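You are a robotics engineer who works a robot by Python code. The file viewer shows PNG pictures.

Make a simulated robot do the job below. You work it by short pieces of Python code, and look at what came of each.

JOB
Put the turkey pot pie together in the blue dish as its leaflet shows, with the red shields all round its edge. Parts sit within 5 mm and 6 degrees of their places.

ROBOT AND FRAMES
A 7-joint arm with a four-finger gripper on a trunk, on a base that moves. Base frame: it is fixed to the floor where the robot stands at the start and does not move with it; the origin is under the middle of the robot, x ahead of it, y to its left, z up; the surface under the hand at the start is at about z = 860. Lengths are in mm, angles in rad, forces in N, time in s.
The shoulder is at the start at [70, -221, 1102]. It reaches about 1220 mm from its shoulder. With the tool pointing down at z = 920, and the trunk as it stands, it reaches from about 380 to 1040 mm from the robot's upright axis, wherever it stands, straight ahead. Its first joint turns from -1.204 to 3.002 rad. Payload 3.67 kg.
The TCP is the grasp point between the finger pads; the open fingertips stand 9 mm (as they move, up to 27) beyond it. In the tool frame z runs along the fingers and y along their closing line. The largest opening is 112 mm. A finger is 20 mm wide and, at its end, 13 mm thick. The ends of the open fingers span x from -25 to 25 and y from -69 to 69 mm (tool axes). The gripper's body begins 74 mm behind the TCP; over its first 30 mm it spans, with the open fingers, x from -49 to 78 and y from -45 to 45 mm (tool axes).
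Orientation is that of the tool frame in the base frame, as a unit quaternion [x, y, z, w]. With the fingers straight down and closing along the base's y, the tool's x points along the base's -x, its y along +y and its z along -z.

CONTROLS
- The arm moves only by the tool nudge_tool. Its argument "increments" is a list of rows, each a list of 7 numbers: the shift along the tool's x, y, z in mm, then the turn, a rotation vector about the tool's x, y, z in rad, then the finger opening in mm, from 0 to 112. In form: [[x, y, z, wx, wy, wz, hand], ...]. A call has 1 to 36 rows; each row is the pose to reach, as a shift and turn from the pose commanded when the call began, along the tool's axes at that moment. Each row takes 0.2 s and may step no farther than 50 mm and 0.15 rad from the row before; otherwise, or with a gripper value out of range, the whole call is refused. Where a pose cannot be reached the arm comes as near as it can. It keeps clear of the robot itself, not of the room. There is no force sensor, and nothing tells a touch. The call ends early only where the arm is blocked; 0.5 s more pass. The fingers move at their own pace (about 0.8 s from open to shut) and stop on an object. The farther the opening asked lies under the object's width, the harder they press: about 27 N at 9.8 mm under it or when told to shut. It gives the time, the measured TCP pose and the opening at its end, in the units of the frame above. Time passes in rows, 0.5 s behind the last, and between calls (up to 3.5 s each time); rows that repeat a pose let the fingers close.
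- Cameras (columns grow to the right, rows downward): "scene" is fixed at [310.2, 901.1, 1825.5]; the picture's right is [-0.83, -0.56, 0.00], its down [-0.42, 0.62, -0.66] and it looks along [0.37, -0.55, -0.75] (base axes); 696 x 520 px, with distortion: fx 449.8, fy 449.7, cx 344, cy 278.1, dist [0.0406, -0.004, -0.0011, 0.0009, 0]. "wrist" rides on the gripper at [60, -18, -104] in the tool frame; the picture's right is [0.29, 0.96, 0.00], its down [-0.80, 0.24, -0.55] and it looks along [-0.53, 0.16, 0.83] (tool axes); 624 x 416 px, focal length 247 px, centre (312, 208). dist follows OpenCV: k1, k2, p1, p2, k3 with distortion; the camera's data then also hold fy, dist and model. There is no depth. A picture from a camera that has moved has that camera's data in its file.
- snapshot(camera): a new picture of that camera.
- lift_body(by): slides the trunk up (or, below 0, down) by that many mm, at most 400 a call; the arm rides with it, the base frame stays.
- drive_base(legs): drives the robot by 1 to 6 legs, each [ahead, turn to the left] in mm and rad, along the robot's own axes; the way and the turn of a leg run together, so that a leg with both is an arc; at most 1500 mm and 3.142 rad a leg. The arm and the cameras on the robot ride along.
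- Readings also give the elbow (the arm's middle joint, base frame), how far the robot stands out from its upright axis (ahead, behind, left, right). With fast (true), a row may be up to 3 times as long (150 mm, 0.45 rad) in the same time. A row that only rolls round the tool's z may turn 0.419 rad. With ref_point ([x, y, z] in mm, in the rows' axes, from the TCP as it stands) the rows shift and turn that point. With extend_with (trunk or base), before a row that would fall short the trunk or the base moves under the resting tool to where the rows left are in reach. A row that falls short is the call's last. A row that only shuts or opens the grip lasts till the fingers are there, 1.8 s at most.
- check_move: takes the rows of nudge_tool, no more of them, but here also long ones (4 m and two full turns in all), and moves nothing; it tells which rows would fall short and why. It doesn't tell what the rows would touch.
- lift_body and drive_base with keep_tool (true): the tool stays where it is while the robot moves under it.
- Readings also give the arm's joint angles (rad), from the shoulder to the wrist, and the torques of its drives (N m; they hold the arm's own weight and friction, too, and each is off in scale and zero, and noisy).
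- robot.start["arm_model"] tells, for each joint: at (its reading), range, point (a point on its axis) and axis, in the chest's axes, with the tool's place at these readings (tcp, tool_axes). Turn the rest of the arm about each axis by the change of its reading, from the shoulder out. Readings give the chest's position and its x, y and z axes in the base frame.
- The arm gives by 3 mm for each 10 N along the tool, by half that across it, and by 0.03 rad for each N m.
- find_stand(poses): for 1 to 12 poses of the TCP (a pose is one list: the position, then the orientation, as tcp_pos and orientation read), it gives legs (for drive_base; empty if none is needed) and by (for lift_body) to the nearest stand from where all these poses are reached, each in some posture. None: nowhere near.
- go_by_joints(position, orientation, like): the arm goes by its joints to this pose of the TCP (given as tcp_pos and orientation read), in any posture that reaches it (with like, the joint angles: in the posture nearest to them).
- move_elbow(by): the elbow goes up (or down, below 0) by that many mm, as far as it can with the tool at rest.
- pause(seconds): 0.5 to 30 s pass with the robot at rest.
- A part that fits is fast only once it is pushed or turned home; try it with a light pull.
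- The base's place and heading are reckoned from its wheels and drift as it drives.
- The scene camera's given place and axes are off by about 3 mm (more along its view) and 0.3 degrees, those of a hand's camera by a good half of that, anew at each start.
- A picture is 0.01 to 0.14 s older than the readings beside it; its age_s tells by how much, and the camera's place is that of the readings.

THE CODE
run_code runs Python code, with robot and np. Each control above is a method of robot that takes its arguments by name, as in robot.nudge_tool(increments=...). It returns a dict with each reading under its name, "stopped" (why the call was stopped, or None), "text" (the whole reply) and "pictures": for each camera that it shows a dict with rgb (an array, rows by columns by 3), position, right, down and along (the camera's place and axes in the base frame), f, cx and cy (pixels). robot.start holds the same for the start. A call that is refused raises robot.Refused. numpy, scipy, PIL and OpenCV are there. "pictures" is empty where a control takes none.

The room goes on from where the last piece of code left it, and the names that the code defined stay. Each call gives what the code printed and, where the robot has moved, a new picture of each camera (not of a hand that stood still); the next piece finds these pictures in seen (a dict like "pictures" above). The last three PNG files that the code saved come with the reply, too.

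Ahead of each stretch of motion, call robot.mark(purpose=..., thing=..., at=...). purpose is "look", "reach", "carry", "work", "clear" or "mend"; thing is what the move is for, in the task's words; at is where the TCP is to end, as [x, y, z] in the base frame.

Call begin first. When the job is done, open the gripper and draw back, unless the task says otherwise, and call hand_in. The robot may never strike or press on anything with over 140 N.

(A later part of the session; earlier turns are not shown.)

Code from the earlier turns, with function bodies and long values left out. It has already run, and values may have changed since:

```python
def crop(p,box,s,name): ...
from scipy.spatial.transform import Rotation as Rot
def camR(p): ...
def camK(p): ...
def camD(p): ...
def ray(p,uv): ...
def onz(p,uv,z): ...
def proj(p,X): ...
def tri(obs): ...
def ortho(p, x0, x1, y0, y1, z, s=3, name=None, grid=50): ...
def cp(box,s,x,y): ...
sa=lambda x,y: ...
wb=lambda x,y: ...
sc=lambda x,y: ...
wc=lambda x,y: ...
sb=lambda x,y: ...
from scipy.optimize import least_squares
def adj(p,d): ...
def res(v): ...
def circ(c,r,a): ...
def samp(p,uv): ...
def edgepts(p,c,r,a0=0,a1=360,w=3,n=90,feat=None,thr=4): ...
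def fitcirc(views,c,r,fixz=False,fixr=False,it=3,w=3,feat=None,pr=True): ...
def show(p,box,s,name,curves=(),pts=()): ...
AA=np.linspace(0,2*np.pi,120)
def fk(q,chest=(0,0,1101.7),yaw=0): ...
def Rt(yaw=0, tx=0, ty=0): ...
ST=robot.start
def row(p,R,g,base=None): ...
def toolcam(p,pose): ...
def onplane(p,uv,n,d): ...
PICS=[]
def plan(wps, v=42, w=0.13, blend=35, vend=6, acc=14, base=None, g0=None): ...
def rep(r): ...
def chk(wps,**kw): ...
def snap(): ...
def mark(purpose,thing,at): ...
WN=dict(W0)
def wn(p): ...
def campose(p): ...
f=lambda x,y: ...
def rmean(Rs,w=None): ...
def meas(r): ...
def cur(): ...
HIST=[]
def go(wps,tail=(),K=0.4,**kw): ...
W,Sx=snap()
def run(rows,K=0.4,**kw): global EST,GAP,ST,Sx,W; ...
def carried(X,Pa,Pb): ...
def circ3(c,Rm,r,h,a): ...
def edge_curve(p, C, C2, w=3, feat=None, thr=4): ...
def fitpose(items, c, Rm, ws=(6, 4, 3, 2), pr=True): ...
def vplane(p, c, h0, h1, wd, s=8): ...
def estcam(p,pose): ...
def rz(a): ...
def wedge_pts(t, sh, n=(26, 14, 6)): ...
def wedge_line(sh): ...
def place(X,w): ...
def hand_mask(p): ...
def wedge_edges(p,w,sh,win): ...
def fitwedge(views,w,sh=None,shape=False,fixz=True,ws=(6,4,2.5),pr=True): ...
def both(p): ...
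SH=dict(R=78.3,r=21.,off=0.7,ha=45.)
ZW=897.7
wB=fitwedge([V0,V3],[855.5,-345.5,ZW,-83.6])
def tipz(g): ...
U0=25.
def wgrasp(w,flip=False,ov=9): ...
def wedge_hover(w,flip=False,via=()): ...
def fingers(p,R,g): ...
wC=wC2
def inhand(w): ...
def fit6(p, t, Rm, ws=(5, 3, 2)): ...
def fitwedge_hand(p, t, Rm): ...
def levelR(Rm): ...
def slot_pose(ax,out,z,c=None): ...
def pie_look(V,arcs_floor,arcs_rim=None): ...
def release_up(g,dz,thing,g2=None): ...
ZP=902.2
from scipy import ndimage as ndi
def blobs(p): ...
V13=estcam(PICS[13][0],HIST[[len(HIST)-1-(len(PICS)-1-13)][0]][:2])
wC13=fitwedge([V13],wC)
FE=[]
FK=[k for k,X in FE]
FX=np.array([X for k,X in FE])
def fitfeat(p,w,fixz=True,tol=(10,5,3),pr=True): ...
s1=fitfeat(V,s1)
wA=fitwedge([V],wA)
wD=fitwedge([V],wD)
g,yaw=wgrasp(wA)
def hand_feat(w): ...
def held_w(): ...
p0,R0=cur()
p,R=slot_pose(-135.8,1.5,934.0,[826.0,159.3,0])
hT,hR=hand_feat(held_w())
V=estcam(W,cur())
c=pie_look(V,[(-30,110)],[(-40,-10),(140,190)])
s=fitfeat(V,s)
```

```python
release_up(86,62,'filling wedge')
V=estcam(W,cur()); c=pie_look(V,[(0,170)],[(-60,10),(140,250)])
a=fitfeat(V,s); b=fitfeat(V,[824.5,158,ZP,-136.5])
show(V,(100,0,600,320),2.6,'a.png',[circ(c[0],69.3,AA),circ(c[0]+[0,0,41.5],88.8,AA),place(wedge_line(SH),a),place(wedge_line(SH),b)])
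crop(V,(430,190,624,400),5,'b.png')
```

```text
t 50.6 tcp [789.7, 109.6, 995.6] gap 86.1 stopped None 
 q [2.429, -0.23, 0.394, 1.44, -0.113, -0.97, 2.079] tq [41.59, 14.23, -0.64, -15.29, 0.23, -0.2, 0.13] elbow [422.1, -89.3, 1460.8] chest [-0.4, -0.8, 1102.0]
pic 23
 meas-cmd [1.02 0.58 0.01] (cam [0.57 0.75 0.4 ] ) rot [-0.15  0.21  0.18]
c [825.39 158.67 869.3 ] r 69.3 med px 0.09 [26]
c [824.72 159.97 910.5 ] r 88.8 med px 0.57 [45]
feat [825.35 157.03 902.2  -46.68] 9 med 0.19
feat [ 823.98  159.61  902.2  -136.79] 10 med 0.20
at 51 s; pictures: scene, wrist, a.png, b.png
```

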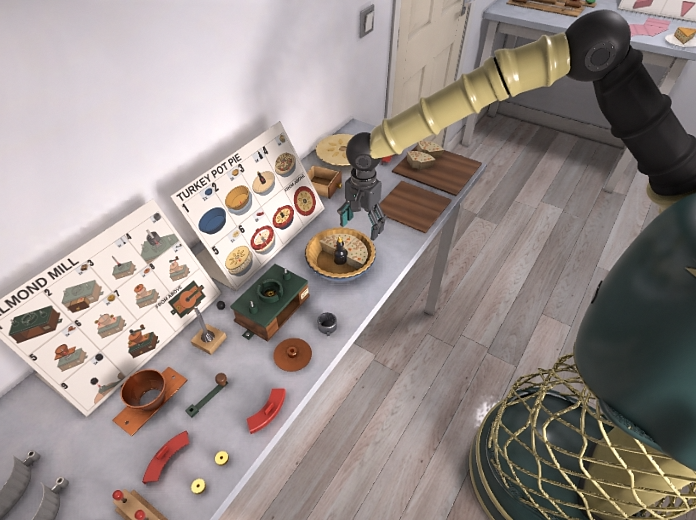

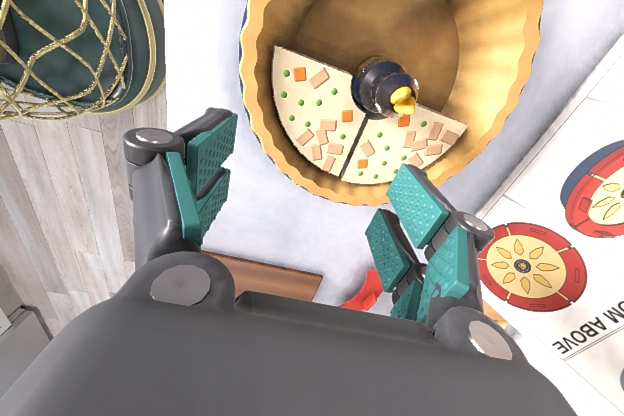

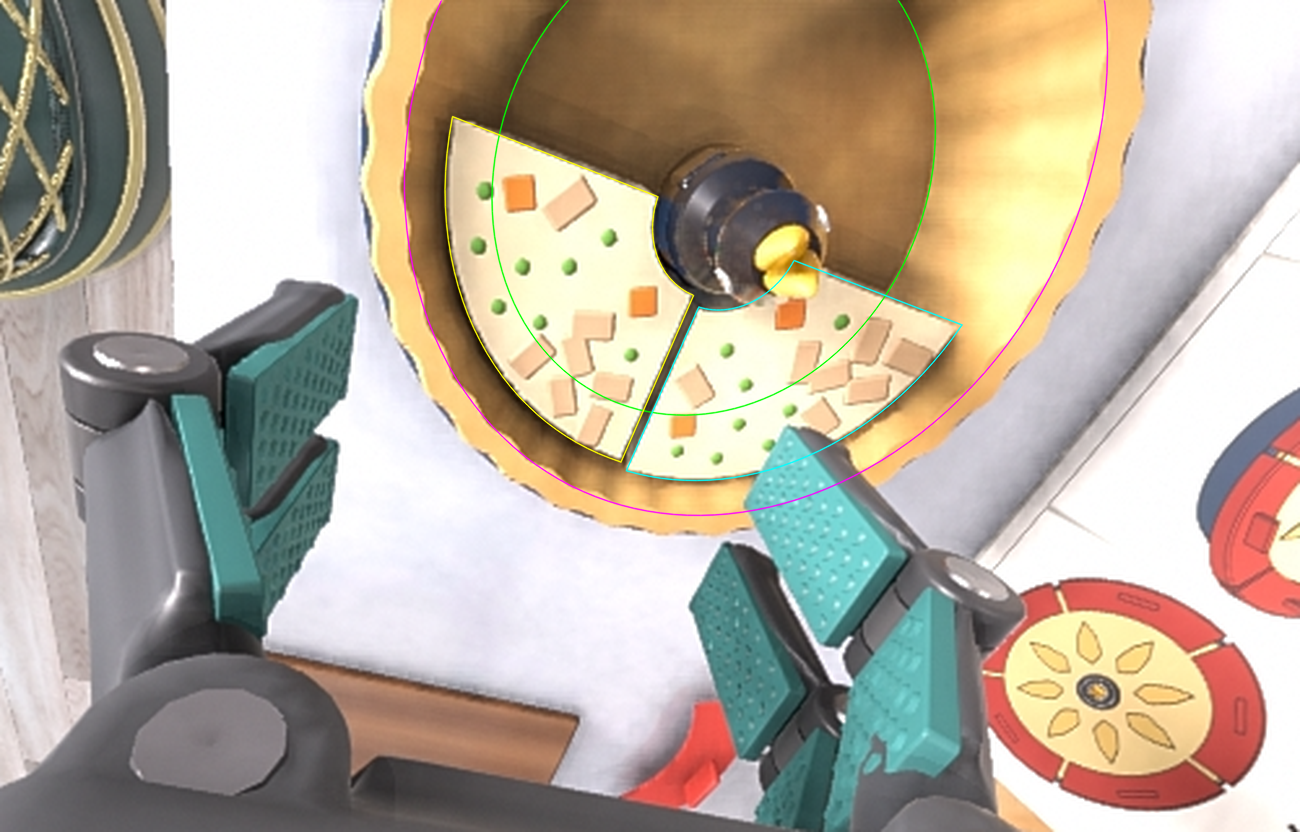

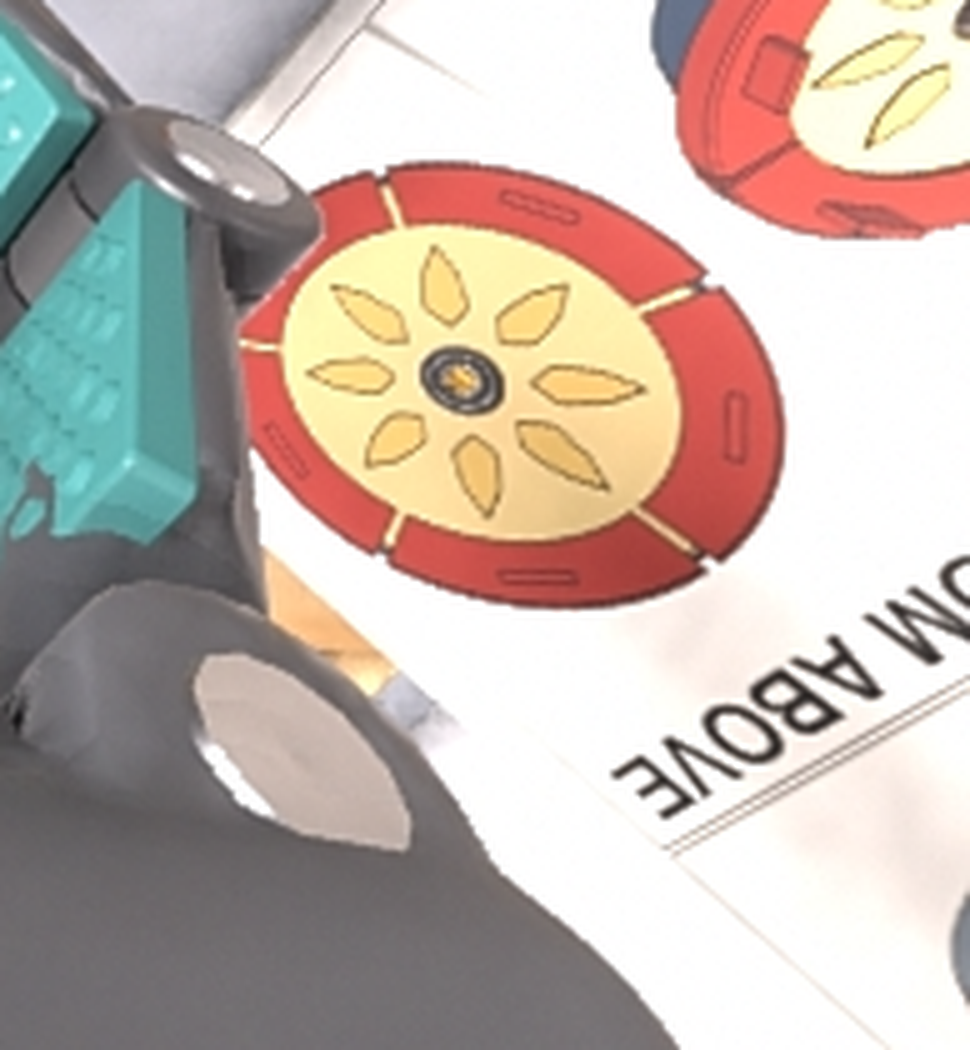

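```python
g,yaw=wedge_hover(wD)
go([(np.array([825,-170,994]),Rt(-65),88),(g+[0,0,52],Rt(yaw),88)],K=0.12,blend=120)
V=estcam(W,cur()); wD=fitfeat(V,wD); fitwedge([V],wD); wB=fitfeat(V,wB)
g,yaw=wgrasp(wD)
show(V,(0,0,624,330),2,'a.png',[place(wedge_line(SH),w) for w in(wB,wD)]+fingers(g,Rt(yaw),88))
```

```text
rows 17
t 55.2 tcp [870.3, -483.9, 962.7] gap 87.0 stopped None 
 q [2.304, 0.532, 0.216, 1.278, -0.585, -1.093, 0.815] tq [44.07, -13.75, 5.98, -13.61, 0.08, -0.17, 0.17] elbow [429.1, -479.7, 1380.0] chest [0.7, -0.9, 1102.4]
pic 24
 meas-cmd [-0.25  1.28  0.04] (cam [ 0.38  1.54 -0.16] ) rot [ 0.08 -0.09 -0.19]
feat [ 861.32 -423.34  897.7   -89.31] 10 med 0.10
wedge [ 861.24 -423.33  897.7   -89.17]  med 0.14 [60]
feat [ 853.78 -347.15  897.7   -83.47] 10 med 0.12
at 55 s; pictures: scene, wrist, a.png
```

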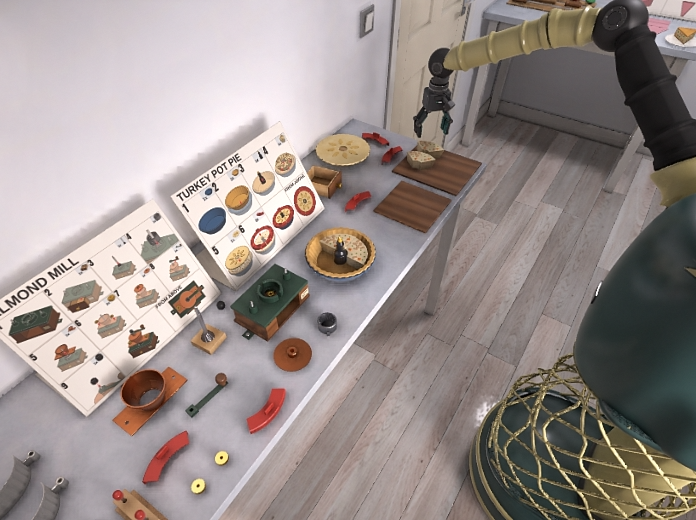

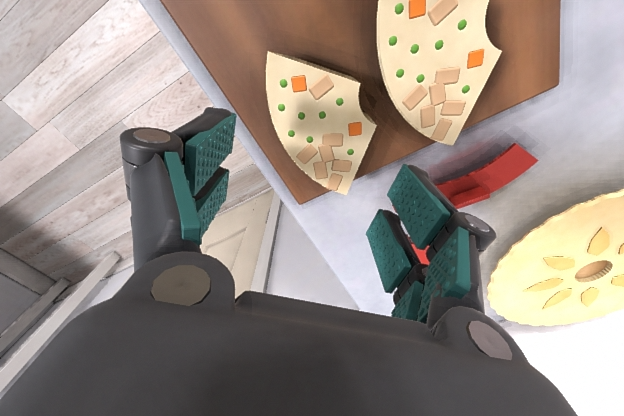

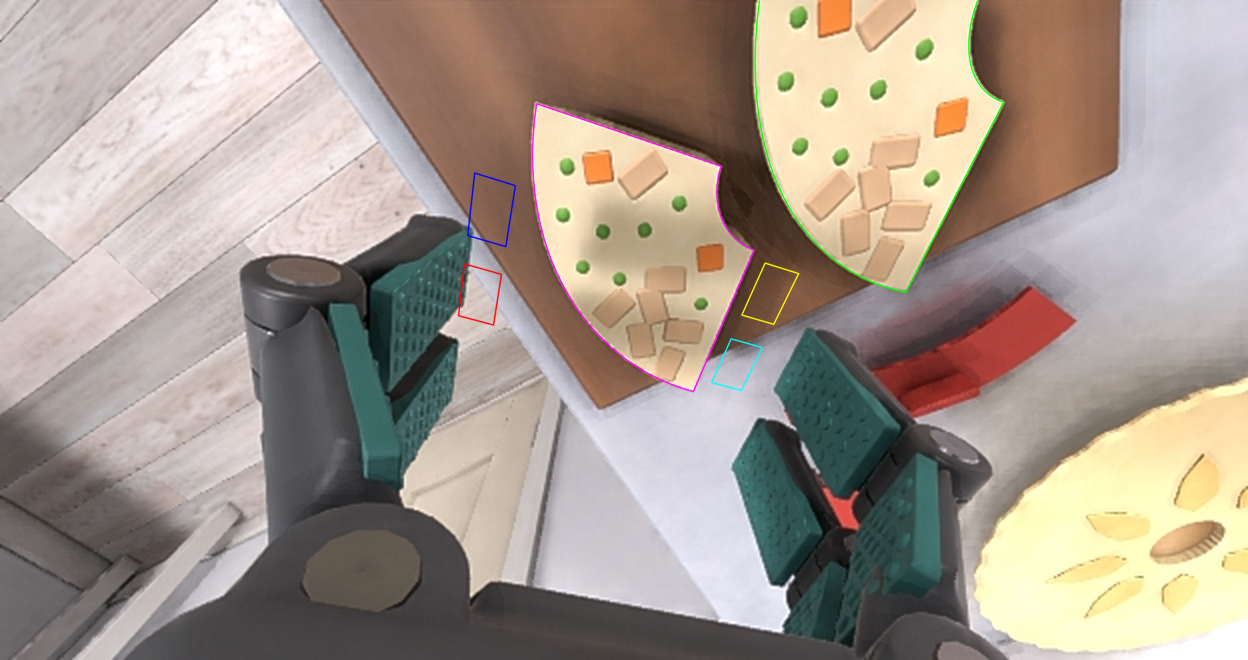

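```python
go([(g,Rt(yaw),87,20)],tail=[66],K=0.1,vend=4)
hT,hR=hand_feat(wD)
assert 69.5<ST['finger_gap']<75
PIE=np.array([827.0,159.5,910.5])
p,R=slot_pose(44.3,4,978); print(p)
p0,R0=cur(); mark('carry','filling wedge',[p[0],p[1],934])
wps=[(p0+[0,0,58],R0,66,20),(np.array([p[0]+8,60,1022]),Rt(68),66),(np.array([p[0]+3,p[1]+2,1022]),R,66,30),(p,R,66,20)]
chk(wps,acc=9)
go(wps,K=0.1,acc=9,blend=30)
hT,hR=hand_feat(held_w())
V=estcam(W,cur()); c=pie_look(V,[(110,170)],[(110,200)]); a=fitfeat(V,[827.2,157.3,ZP,-46.7]); b=fitfeat(V,[825.8,159.9,ZP,-136.8])
show(V,(100,0,600,320),2.6,'a.png',[circ(c[0],69.3,AA),circ(c[0]+[0,0,41.5],88.8,AA),place(wedge_line(SH),a),place(wedge_line(SH),b),place(wedge_line(SH),held_w())])
```

```text
rows 5
t 56.8 tcp [871.4, -484.6, 911.0] gap 71.3 stopped None 
 q [2.244, 0.541, 0.22, 1.286, -0.597, -1.028, 0.813] tq [44.06, -12.61, 5.58, -12.0, 0.21, -0.08, 0.21] elbow [444.3, -484.6, 1355.2] chest [0.6, -1.0, 1102.3]
pic 25
 meas-cmd [0.1  0.28 0.65] (cam [-0.26  0.1   0.76] ) rot [ 0.27 -0.07  0.01]
feat [-50.96  36.31 -12.93 -45.09] 10 med 0.10
[866.71 212.87 978.  ]
28 every row is in reach
rows 28
t 63.6 tcp [867.4, 212.8, 977.2] gap 71.6 stopped None 
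 q [2.016, -0.124, 0.925, 1.002, -0.796, -1.306, -0.695] tq [50.59, 8.97, 8.42, -12.56, 0.22, -0.23, 0.11] elbow [544.1, -129.0, 1300.6] chest [0.5, -0.3, 1099.1]
pic 26
 meas-cmd [ 0.36  0.38 -0.7 ] (cam [ 0.03  0.83 -0.61] ) rot [0.04 0.02 0.11]
feat [-50.88  36.44 -13.07 -45.1 ] 10 med 0.15
c [826.16 161.84 869.3 ] r 69.3 med px 0.15 [19]
c [826.26 161.03 910.5 ] r 88.8 med px 0.59 [27]
feat [827.95 159.73 902.2  -46.37] 3 med 0.15
feat [ 826.3   162.47  902.2  -136.9 ] 10 med 0.18
at 64 s; pictures: scene, wrist, a.png
```

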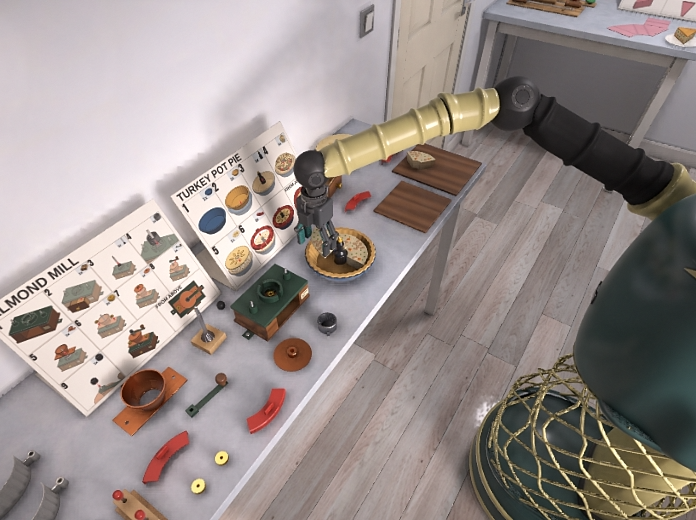

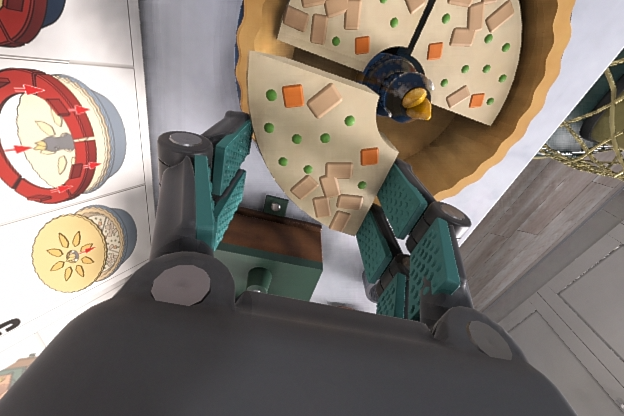

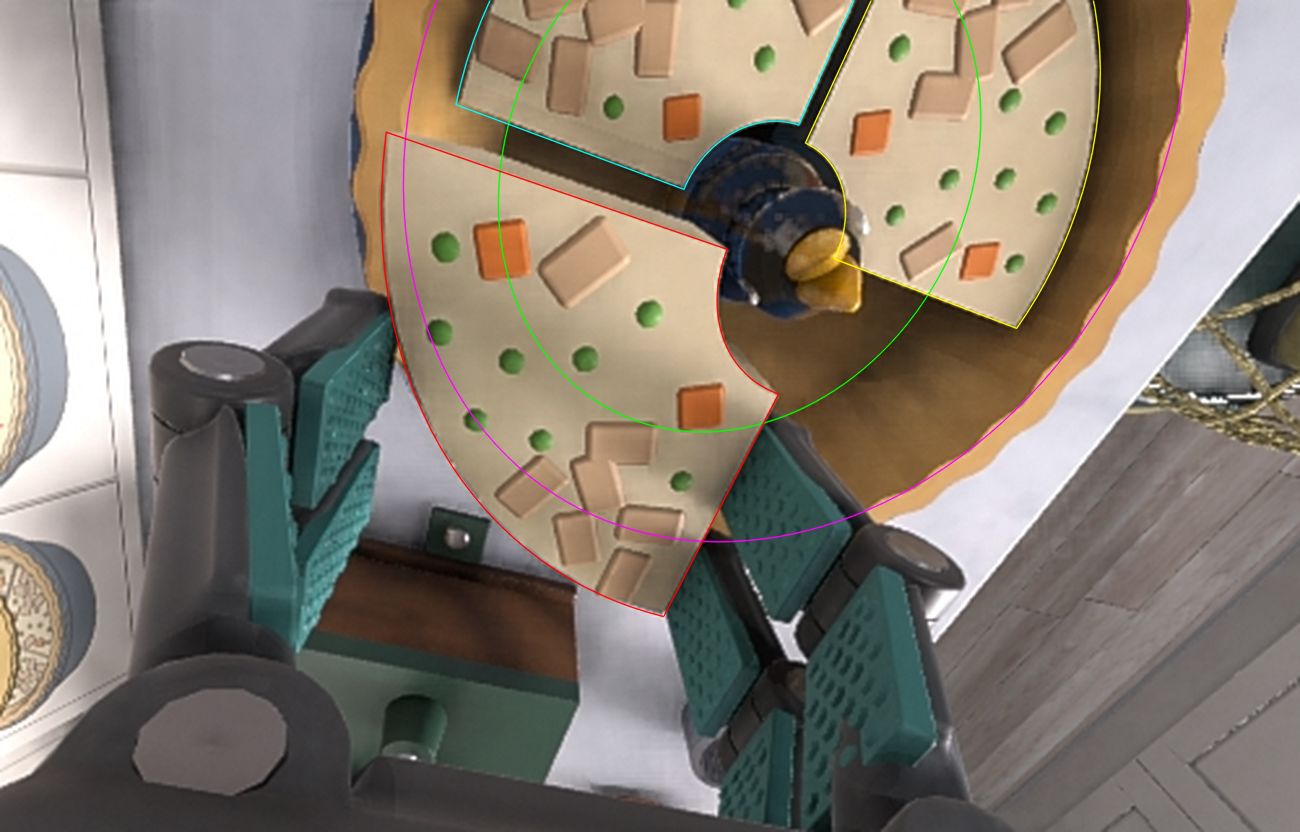

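```python
W26=V
p,R=slot_pose(43.8,0,934.5,[828.3,163.4,0])
go([(p,R,66,14)],K=0.1,acc=5,vend=3)
hT,hR=hand_feat(held_w())
V=estcam(W,cur()); b=fitfeat(V,b); a=fitwedge([V],a); print(held_w())
show(V,(100,0,600,320),2.6,'a.png',[place(wedge_line(SH),a),place(wedge_line(SH),b),place(wedge_line(SH),held_w())])
crop(W26,(0,0,170,330),3.5,'b.png')
```

```text
rows 5
t 65.0 tcp [864.7, 212.7, 934.2] gap 71.6 stopped None 
 q [1.972, -0.126, 0.911, 1.023, -0.826, -1.255, -0.668] tq [49.78, 8.69, 7.83, -12.09, 0.05, -0.14, 0.11] elbow [549.9, -128.4, 1284.0] chest [-0.8, 0.4, 1102.3]
pic 27
 meas-cmd [-0.42 -0.61 -0.36] (cam [ 0.18 -0.36 -0.42] ) rot [-0.04  0.03 -0.01]
feat [-50.84  36.43 -13.1  -45.12] 10 med 0.10
feat [ 827.11  162.5   902.2  -136.95] 8 med 0.28
wedge [827.46 159.55 902.2  -46.61]  med 0.04 [6]
[828.27 163.38 921.37  43.78]
at 65 s; pictures: scene, wrist, a.png, b.png
```

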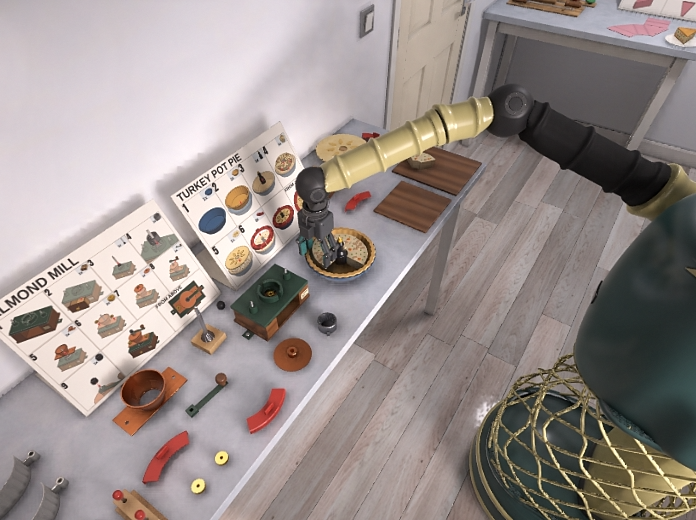

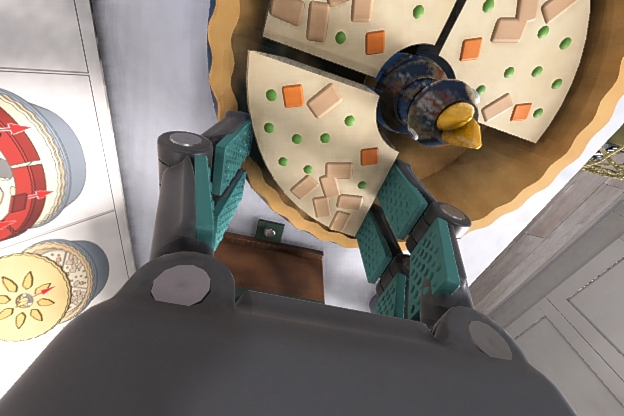

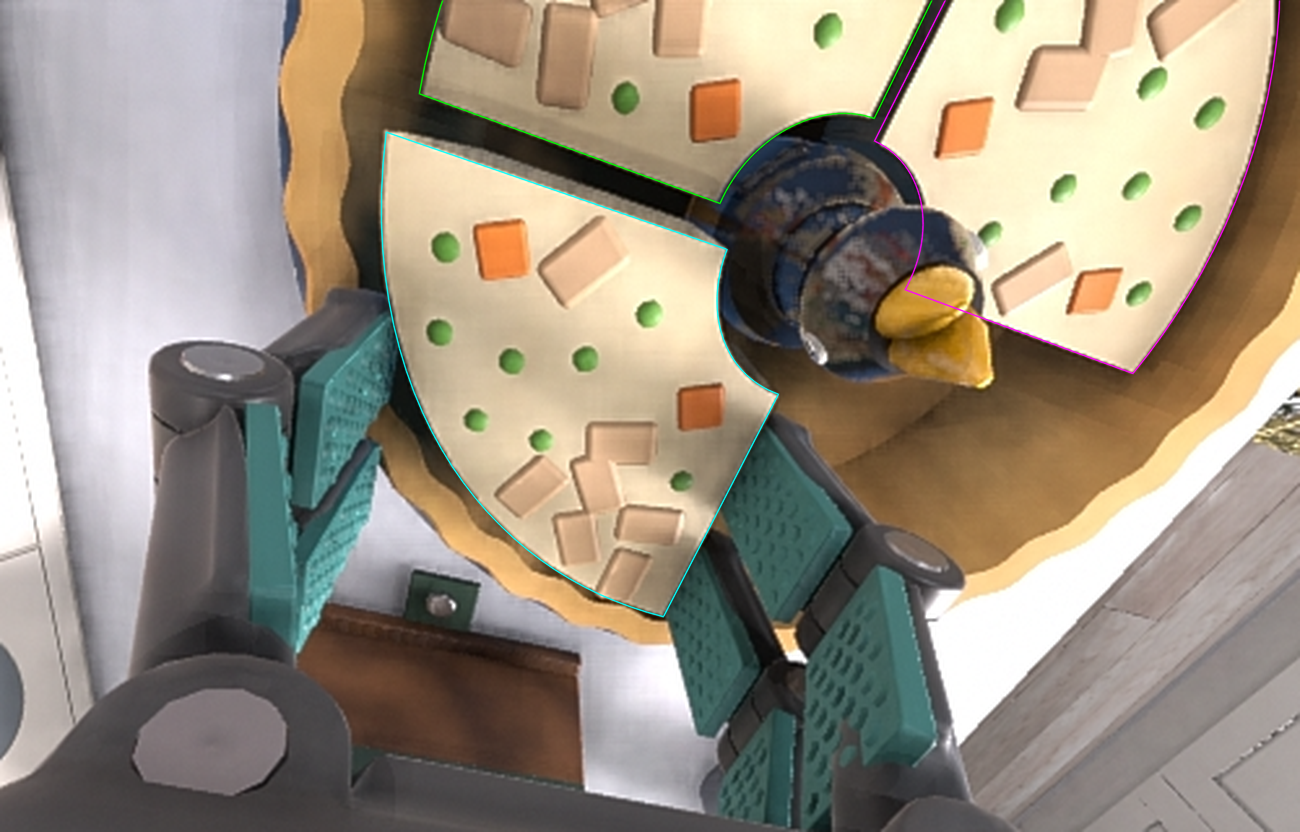

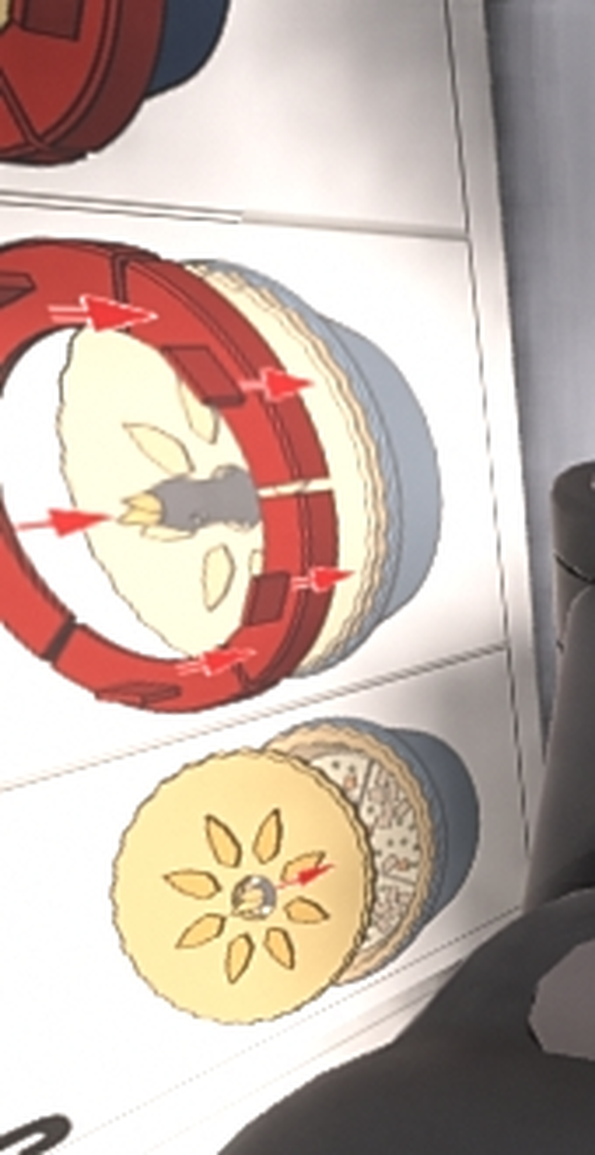

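```python
release_up(86,66,'filling wedge')
V=estcam(W,cur()); V28=V; c=pie_look(V,[(110,170)],[(-10,200)])
a=fitfeat(V,a); b=fitfeat(V,b); d=fitfeat(V,[828.5,162.5,ZP,43])
show(V,(100,0,600,320),2.6,'a.png',[circ(c[1],88.8,AA)]+[place(wedge_line(SH),x) for x in(a,b,d)])
```

```text
t 66.5 tcp [865.5, 212.8, 999.0] gap 85.5 stopped None 
 q [2.028, -0.12, 0.948, 0.995, -0.801, -1.333, -0.686] tq [49.13, 9.03, 8.07, -12.32, 0.19, -0.22, 0.11] elbow [538.8, -125.1, 1311.7] chest [-0.6, 0.3, 1102.6]
pic 28
 meas-cmd [-0.19  0.1  -1.09] (cam [-0.22  0.91 -0.71] ) rot [0.08 0.02 0.02]
c [826.82 162.18 869.3 ] r 69.3 med px 0.07 [19]
c [826.85 162.45 910.5 ] r 88.8 med px 0.70 [68]
feat [828.34 160.32 902.2  -46.63] 4 med 0.27
feat [ 826.72  162.9   902.2  -136.87] 10 med 0.14
feat [829.5  163.43 902.2   42.67] 10 med 0.23
at 67 s; pictures: scene, wrist, a.png
```

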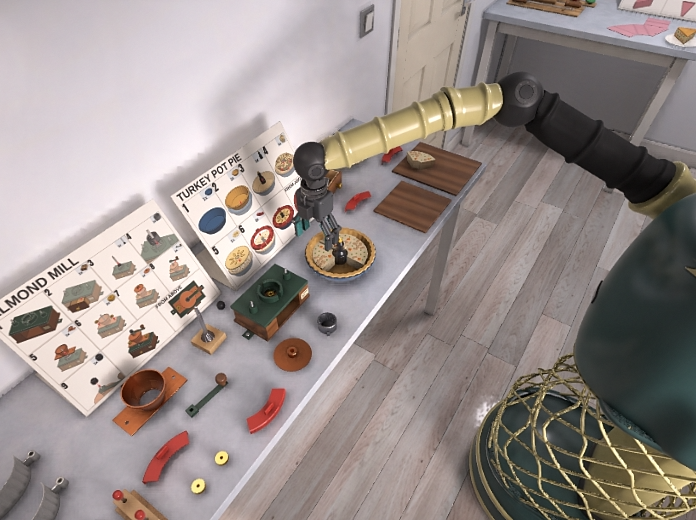

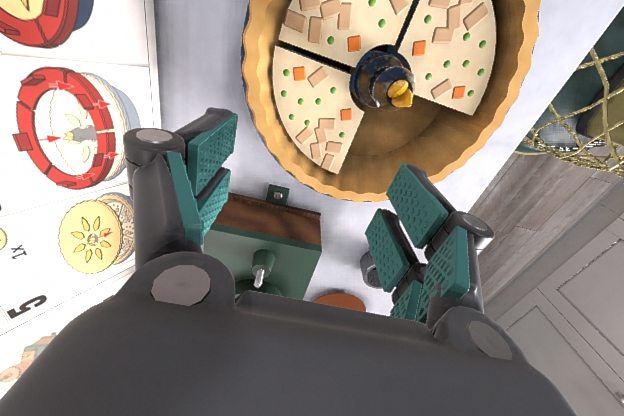

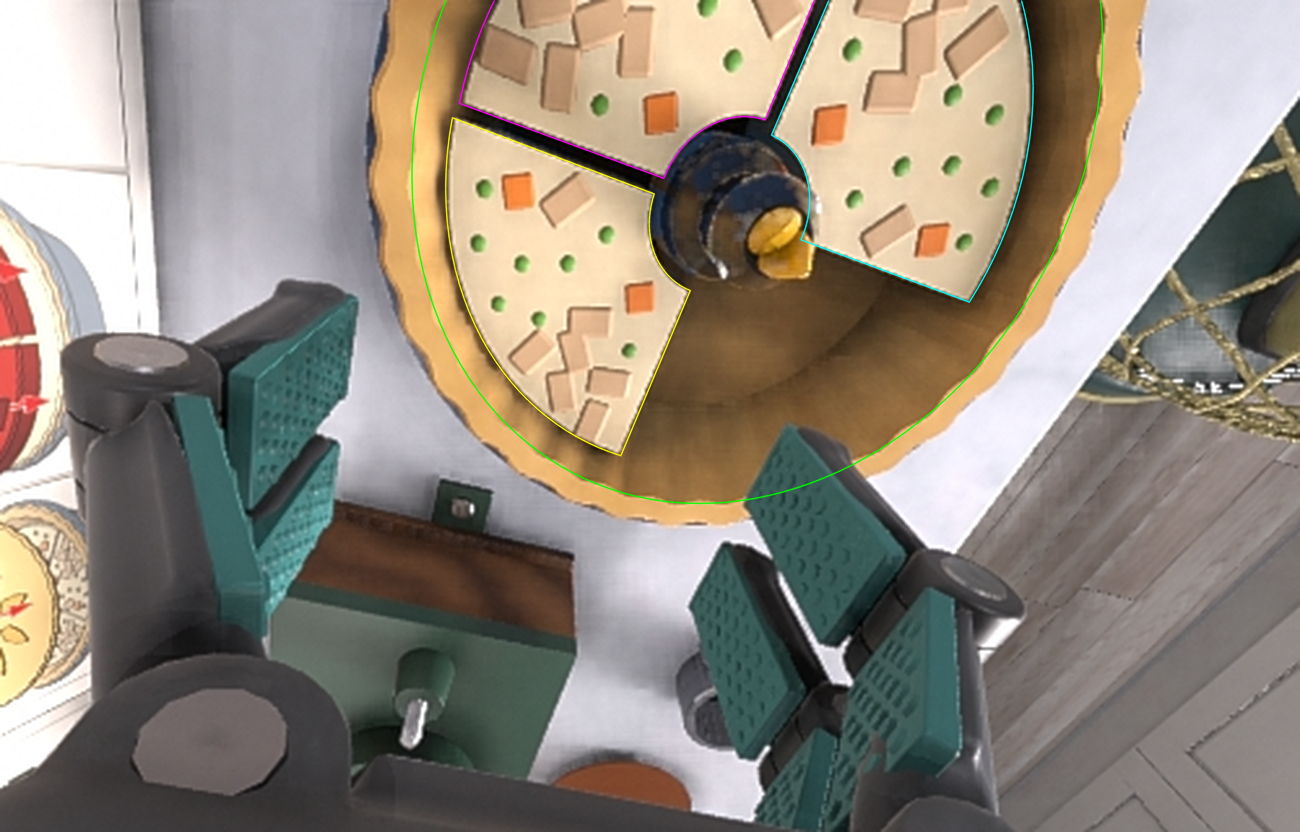

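```python
def wgraspP(w,ov=9):
    ua=w[3]-45; u=rz(ua)[:,0]; v=rz(ua+90)[:,0]; v1=np.sqrt(SH['R']**2-U0**2)
    p=np.array(w[:3])+u*(U0+25-1.5)+v*(v1+SH['off'])/2; p[2]=w[2]-ov+tipz(v1-SH['off'])
    return p,ua+180
wB=np.array([855,-346.5,ZW,-83.5])
g,yaw=wgraspP(wB); print(g,yaw); mark('reach','filling wedge',g)
go([(np.array([860,-120,1002]),Rt(68),88),(g+[0,0,52],Rt(yaw),88)],K=0.12,blend=120)
V=estcam(W,cur()); V29=V; wB=fitfeat(V,wB); fitwedge([V],wB)
g,yaw=wgraspP(wB)
show(V,(0,0,624,330),2,'a.png',[place(wedge_line(SH),wB)]+fingers(g,Rt(yaw),88))
```

```text
[ 854.12 -407.77  910.47] 51.5
rows 17
t 71.1 tcp [854.5, -408.7, 962.1] gap 87.6 stopped None 
 q [2.243, 0.677, 0.569, 1.401, -0.934, -1.206, -0.562] tq [42.84, -12.93, 10.95, -10.45, 0.17, -0.19, 0.17] elbow [415.6, -531.4, 1338.6] chest [-0.5, -0.7, 1101.4]
pic 29
 meas-cmd [ 0.63 -0.47  0.61] (cam [ 0.87 -0.01  1.58] ) rot [0.13 0.18 0.16]
feat [ 854.97 -342.79  897.7   -83.57] 10 med 0.13
wedge [ 854.82 -343.1   897.7   -83.89]  med 0.25 [60]
at 71 s; pictures: scene, wrist, a.png
```

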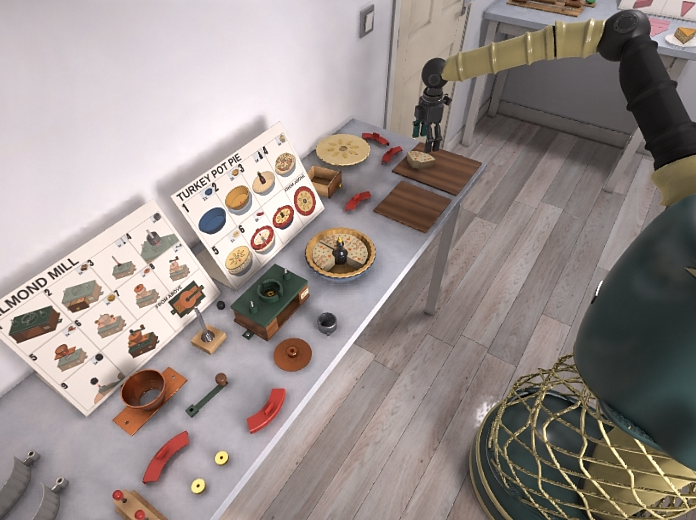

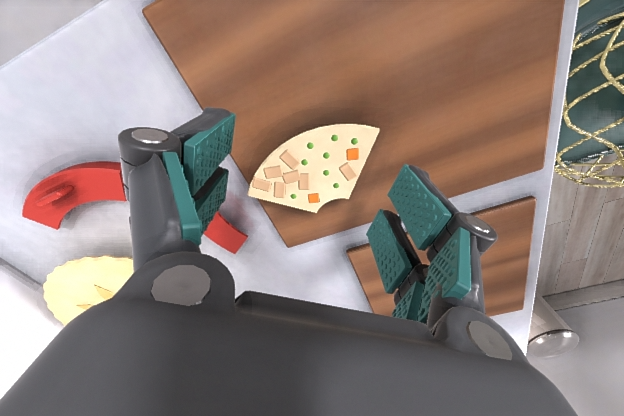

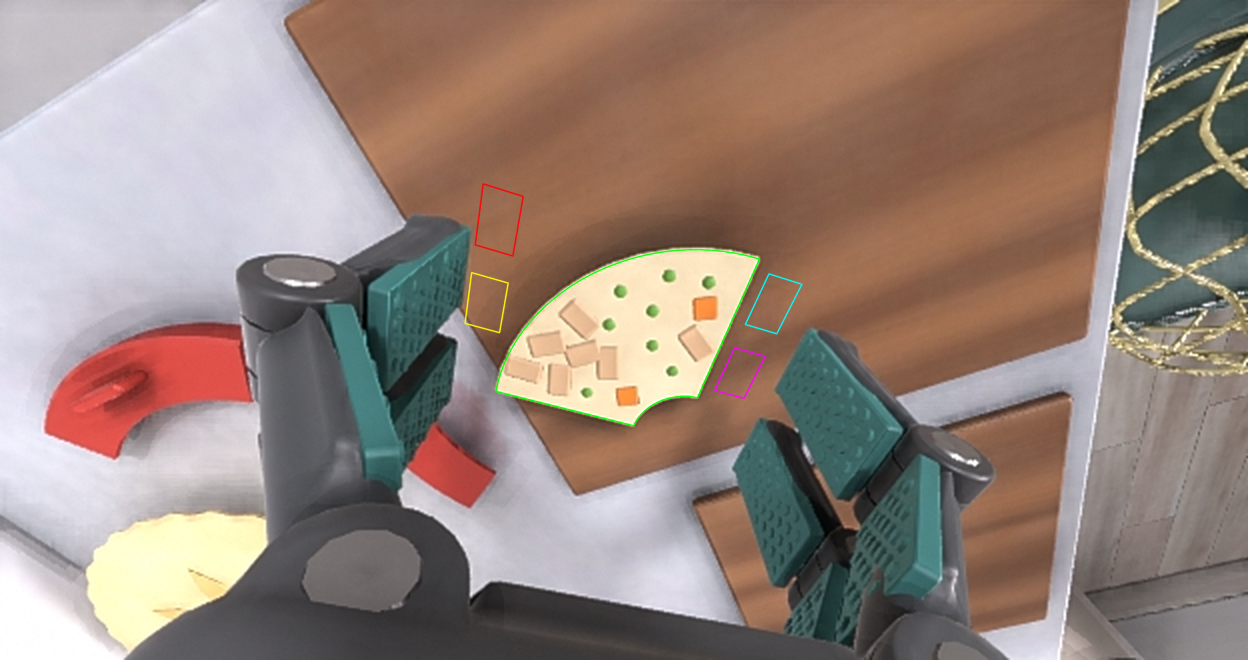

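```python
def bestpose(i):
    w=PICS[i][0]; a=campose(w)
    if i<2: b=w['pose']; return (a[0]+b[0])/2,rmean([a[1],b[1]])
    h=HIST[i-2]; b=w['pose']
    return (h[0]+h[2]+a[0])/3,rmean([h[1],b[1]],[1,2])
OBJ={'A':[739.7,-317.3,ZW,-89.6],'B':[855,-345.5,ZW,-83.5],'C':[740.5,-422.3,ZW,-89.7],'D':[861.5,-422.8,ZW,-89.3],
     '1':[828,158.3,ZP,-46.6],'2':[826.3,160.9,ZP,-136.9],'3':[829.3,161.5,ZP,42.7]}
life={'A':(0,19),'B':(0,29),'C':(0,13),'D':(0,24),'1':(18,28),'2':(23,28),'3':(28,28)}
OB=[]
for i in [0,1,2,3,13,14,15,18,19,20,21,22,23,24,25,26,27,28,29]:
    V_=estcam(PICS[i][0],bestpose(i)); B=blobs(V_)
    for k,w in OBJ.items():
        if not life[k][0]<=i<=life[k][1]: continue
        import io,contextlib
        with contextlib.redirect_stdout(io.StringIO()): w2=fitfeat(V_,w,tol=(7,4,2))
        if np.abs(w2-w).max()>6 or np.allclose(w2,w): continue
        u=proj(V_,place(FX,w2))
        for j in range(len(FX)):
            c=[(np.hypot(x-u[j,0],y-u[j,1]),x,y) for kk,x,y in B if kk==FK[j]]
            if c and min(c)[0]<1.2: OB.append((i,k,j,min(c)[1],min(c)[2]))
views=sorted({o[0] for o in OB}); keys=list(OBJ); print(len(OB),views)
BP={i:bestpose(i) for i in views}
pads=[(cp((210,100),3.5,778,277),25,55.9),(cp((210,100),3.5,623,522),-25,55.9),(wb(357,395),25,-55.9),(wb(328,1050),-25,-55.9)]
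def resid(v):
    wn_=adj(WN,v[:6]); dv=v[6:6+6*len(views)].reshape(-1,6); do=v[6+6*len(views):6+6*len(views)+3*len(keys)].reshape(-1,3); dz=v[-4:-2]; hw,zt=v[-2:]
    r=[v[:3]/1.7,v[3:6]/0.003,(dv[:,:3]/0.6).ravel(),(dv[:,3:]/0.002).ravel(),dz/2,[hw/.5,zt/1.5]]
    for n,i in enumerate(views):
        t,R=BP[i]; t=t+dv[n,:3]; R=Rot.from_rotvec(dv[n,3:]).as_matrix()@R
        oo=[o for o in OB if o[0]==i]
        X=np.array([place(FX[o[2]],np.array(OBJ[o[1]])+[do[keys.index(o[1]),0],do[keys.index(o[1]),1],dz[int(o[1] in '123')],do[keys.index(o[1]),2]]) for o in oo])
        r.append(((proj(wn_,(X-t)@R)-np.array([o[3:] for o in oo]))/0.35).ravel())
    for uv,x,y in pads: r.append((proj(wn_,[np.sign(x)*(24.6+hw),y,7.5+zt])-uv)/1.0)
    return np.concatenate(r)
o=least_squares(resid,np.zeros(6+6*len(views)+3*len(keys)+4),loss='soft_l1',x_scale='jac')
v=o.x; print('mount',v[:3],np.degrees(v[3:6]),'dz',v[-4:],o.cost,len(o.fun))
do=v[6+6*len(views):-4].reshape(-1,3)
for k,d_ in zip(keys,do): print(k,np.array(OBJ[k])[[0,1,3]]+d_)
print(v[6:6+6*len(views)].reshape(-1,6)*[1,1,1,57.3,57.3,57.3])
dWN=v[:6].copy()
```

```text
243 [1, 2, 3, 13, 14, 15, 18, 19, 20, 21, 23, 24, 25, 26, 27, 28, 29]
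mount [1.36 0.38 1.04] [-0.1   0.08 -0.01] dz [-0.72 -2.78  0.07  0.26] 77.28898900671935 606
A [ 738.32 -315.94  -89.44]
B [ 853.65 -344.55  -83.62]
C [ 738.97 -421.25  -89.48]
D [ 860.94 -420.61  -89.42]
1 [827.29 158.09 -46.45]
2 [ 825.28  160.74 -136.83]
3 [828.66 161.65  42.63]
[[ 0.21  0.47  0.31  0.01 -0.   -0.  ]
 [-0.31  0.28 -0.65  0.05  0.07  0.09]
 [ 0.31  0.27  0.08 -0.02  0.02 -0.04]
 [-0.24 -0.38  0.24 -0.03 -0.04  0.12]
 [-0.41  0.01 -0.01  0.02  0.01  0.01]
 [-0.1  -0.63 -0.29 -0.06  0.    0.  ]
 [-0.39  0.33  0.26  0.02  0.02 -0.02]
 [ 0.17  0.35  0.42 -0.01 -0.02 -0.03]
 [ 0.02 -0.29  0.28 -0.01 -0.03 -0.02]
 [-0.12  0.27  0.05  0.02  0.    0.03]
 [ 0.13 -0.23  0.33 -0.02 -0.03  0.01]
 [ 0.33  0.28 -0.15  0.01  0.   -0.03]
 [ 0.03  0.02 -0.12 -0.    0.01 -0.01]
 [-0.04 -0.22 -0.45  0.   -0.02 -0.02]
 [ 0.38  0.29 -0.14  0.01 -0.01  0.01]
 [ 0.03 -0.47  0.08 -0.03 -0.03  0.01]
 [-0.05 -0.66 -0.14 -0.    0.   -0.02]]
at 71 s; pictures: none, as the robot has not moved
```

```python
WN0=dict(WN); WN=adj(WN0,dWN)
def campose(p):
    R=camR(p).T@camR(WN0); return np.array(p['position'])-R@WN0['position'],R
def view(i): return estcam(PICS[i][0],bestpose(i))
ZW=897.0; ZP=899.6; ZF=867.5
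V=view(28); wB[2]=ZW
a=fitfeat(V,[827.3,158.1,ZP,-46.5]); b=fitfeat(V,[825.3,160.7,ZP,-136.8]); d=fitfeat(V,[828.7,161.6,ZP,42.6])
for i,arcs in((28,[(-10,200)]),(23,[(-60,10),(140,250)]),(18,[(-80,100)]),(12,[(-100,100)])): fitcirc([(view(i),arcs)],[827,160,909.2],88.8,fixz=True,w=3)
cc=fitcirc([(view(28),[(-10,200)]),(view(23),[(-60,10),(140,250)]),(view(18),[(-80,100)]),(view(12),[(-100,100)]),(view(6),[(-180,-120),(60,180),(-60,10)])],[827,160,909.2],88.8,w=3)
V=estcam(W,cur()); wB=fitfeat(V,wB); g,yaw=wgraspP(wB,ov=8.5); g+=rz(wB[3]-45)[:,0]*1.5
go([(g,Rt(yaw),87,20)],tail=[66],K=0.1,vend=4)
hT,hR=hand_feat(wB)
```

```text
feat [827.3  158.73 899.6  -46.6 ] 4 med 0.23
feat [ 825.31  161.31  899.6  -136.84] 10 med 0.09
feat [828.57 162.13 899.6   42.63] 10 med 0.19
c [826.05 160.84 909.2 ] r 88.6 med px 0.67 [66]
c [825.75 161.6  909.2 ] r 88.6 med px 0.64 [47]
c [826.91 159.92 909.2 ] r 88.6 med px 0.72 [60]
c [826.6  160.36 909.2 ] r 88.3 med px 0.74 [60]
c [826.22 160.61 909.39] r 88.6 med px 0.69 [66, 48, 57, 60, 82]
feat [ 853.43 -343.78  897.    -83.59] 10 med 0.12
rows 5
t 72.8 tcp [851.3, -406.6, 909.8] gap 72.1 stopped None 
 q [2.196, 0.672, 0.545, 1.426, -0.944, -1.127, -0.55] tq [42.57, -11.42, 10.98, -9.7, 0.14, -0.11, 0.12] elbow [426.9, -531.2, 1324.2] chest [-0.6, -0.8, 1101.4]
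pic 30
 meas-cmd [-0.41 -0.07  0.19] (cam [-0.59  0.23  0.85] ) rot [0.2  0.3  0.25]
feat [  49.61   37.21  -13.23 -134.47] 10 med 0.13
at 73 s; pictures: scene, wrist
```

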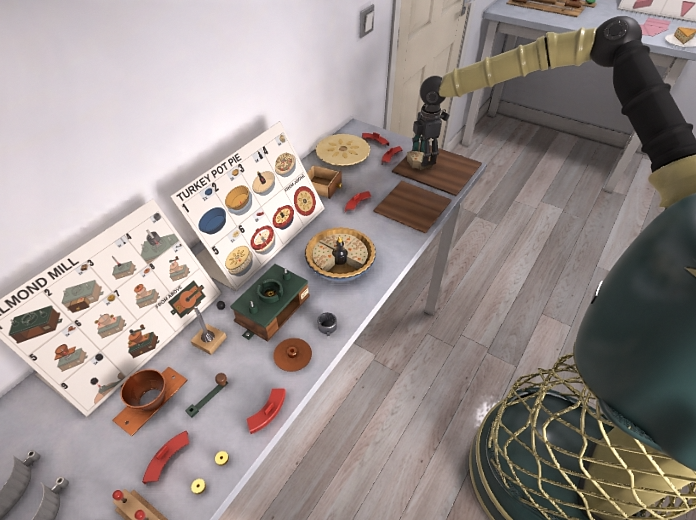

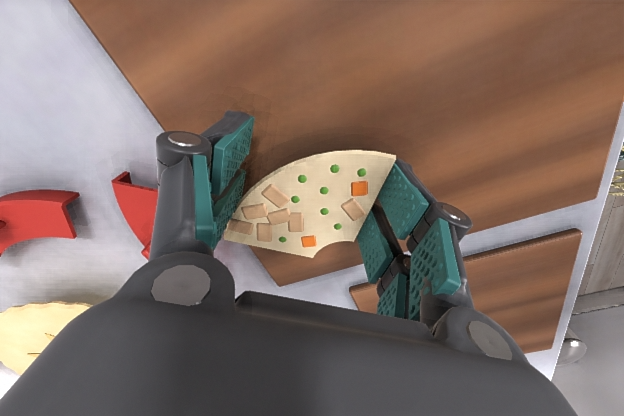

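```python
PIE=np.array([826.2,160.5,909.4])
p,R=slot_pose(133.0,1.5,965,[825.2,162.6,0]); print(p)
p0,R0=cur(); mark('carry','filling wedge',[p[0],p[1],932.5])
wps=[(p0+[0,0,50],R0,66,20),(np.array([p[0]+2,60,1018]),Rt(-72),66),(np.array([p[0],p[1]+2,1018]),R,66,30),(p,R,66,20)]
chk(wps,acc=9)
go(wps,K=0.1,acc=9,blend=28)
hT,hR=hand_feat(held_w())
V=estcam(W,cur()); d2=fitfeat(V,d); b2=fitfeat(V,b); cc=fitcirc([(V,[(0,170)])],PIE,88.6,fixz=True,fixr=True,w=3); print(held_w())
show(V,(100,0,600,320),2.6,'a.png',[circ(cc[0],88.6,AA)]+[place(wedge_line(SH),x) for x in(b2,d2,held_w())])
```

```text
[789.19 214.9  965.  ]
29 every row is in reach
rows 29
t 79.8 tcp [789.4, 215.2, 963.9] gap 72.1 stopped None 
 q [2.29, -0.269, 0.565, 1.285, -0.3, -1.023, 2.347] tq [44.47, 15.91, 2.42, -15.4, 0.07, -0.07, 0.01] elbow [465.0, -67.5, 1404.4] chest [-0.5, -0.2, 1101.7]
pic 31
 meas-cmd [ 0.38  1.01 -1.02] (cam [ 0.55  1.72 -0.95] ) rot [ 0.19  0.04 -0.02]
feat [  49.53   37.14  -13.2  -134.23] 10 med 0.14
few 0
few 2
c [826.56 160.29 909.4 ] r 88.6 med px 0.81 [52]
[824.14 163.88 951.68 133.24]
at 80 s; pictures: scene, wrist, a.png
```

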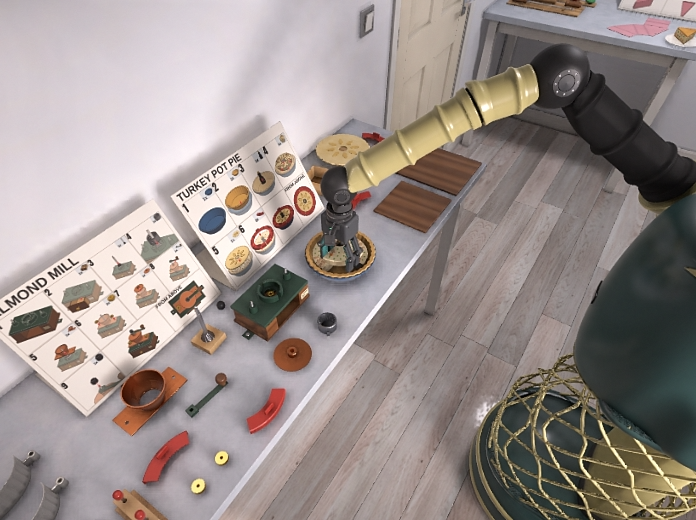

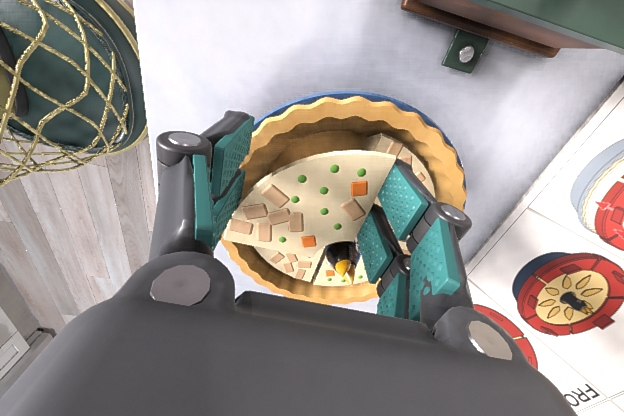

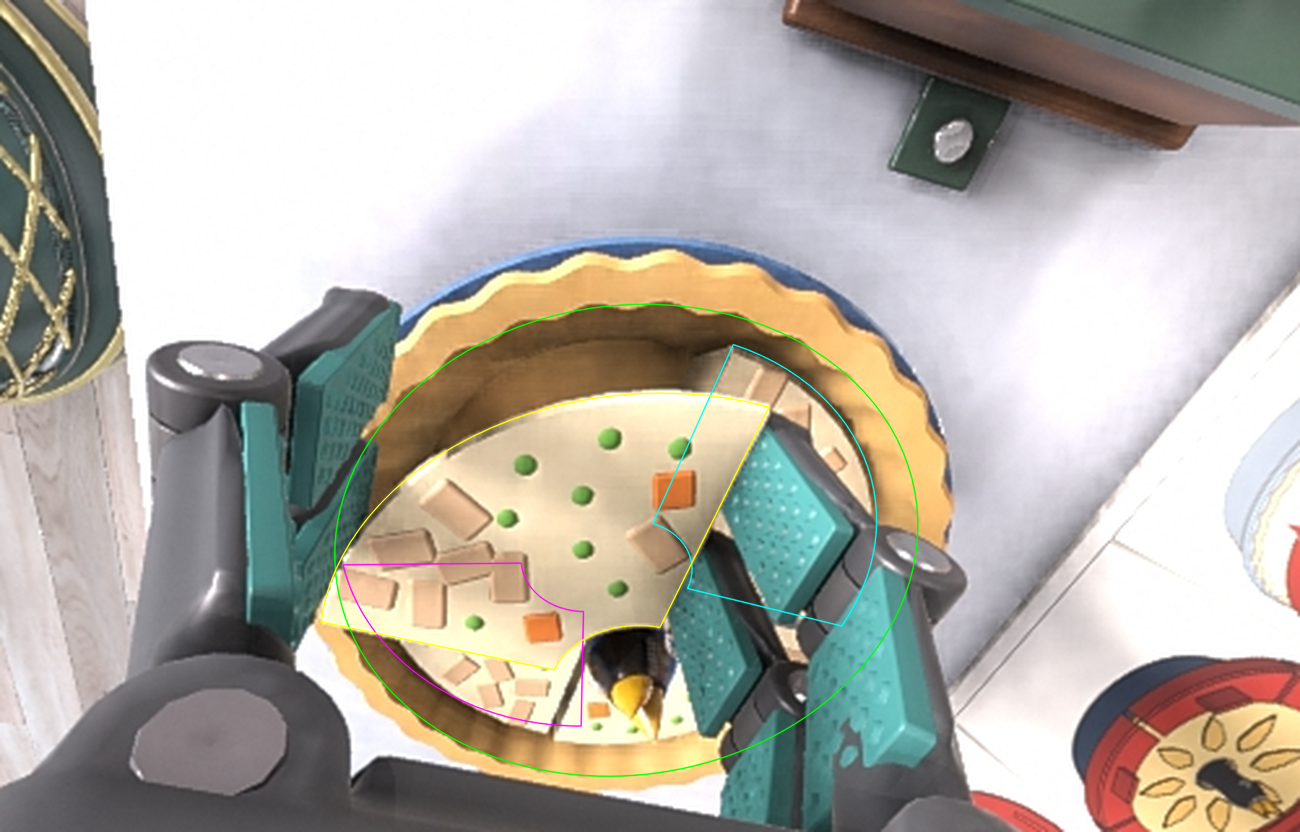

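```python
p,R=slot_pose(132.8,0,933.3,[825.4,162.2,0])
go([(p,R,66,11)],K=0.1,acc=5,vend=3)
hT,hR=hand_feat(held_w())
V=estcam(W,cur()); print(held_w())
show(V,(160,80,520,340),3.5,'a.png',[circ(PIE,88.6,AA)]+[place(wedge_line(SH),x) for x in(b,d,held_w())])
```

```text
rows 4
t 81.2 tcp [790.5, 212.2, 933.9] gap 72.1 stopped None 
 q [2.255, -0.279, 0.55, 1.285, -0.309, -0.991, 2.358] tq [42.65, 15.25, 1.2, -13.16, -0.1, -0.16, 0.22] elbow [474.2, -61.4, 1393.4] chest [-0.3, 0.0, 1102.0]
pic 32
 meas-cmd [-0.2  -0.44  0.74] (cam [-0.02  0.51  0.87] ) rot [-0.06  0.19 -0.16]
feat [  49.55   37.14  -13.23 -134.23] 10 med 0.15
[825.36 162.13 920.14 132.78]
at 81 s; pictures: scene, wrist, a.png
```

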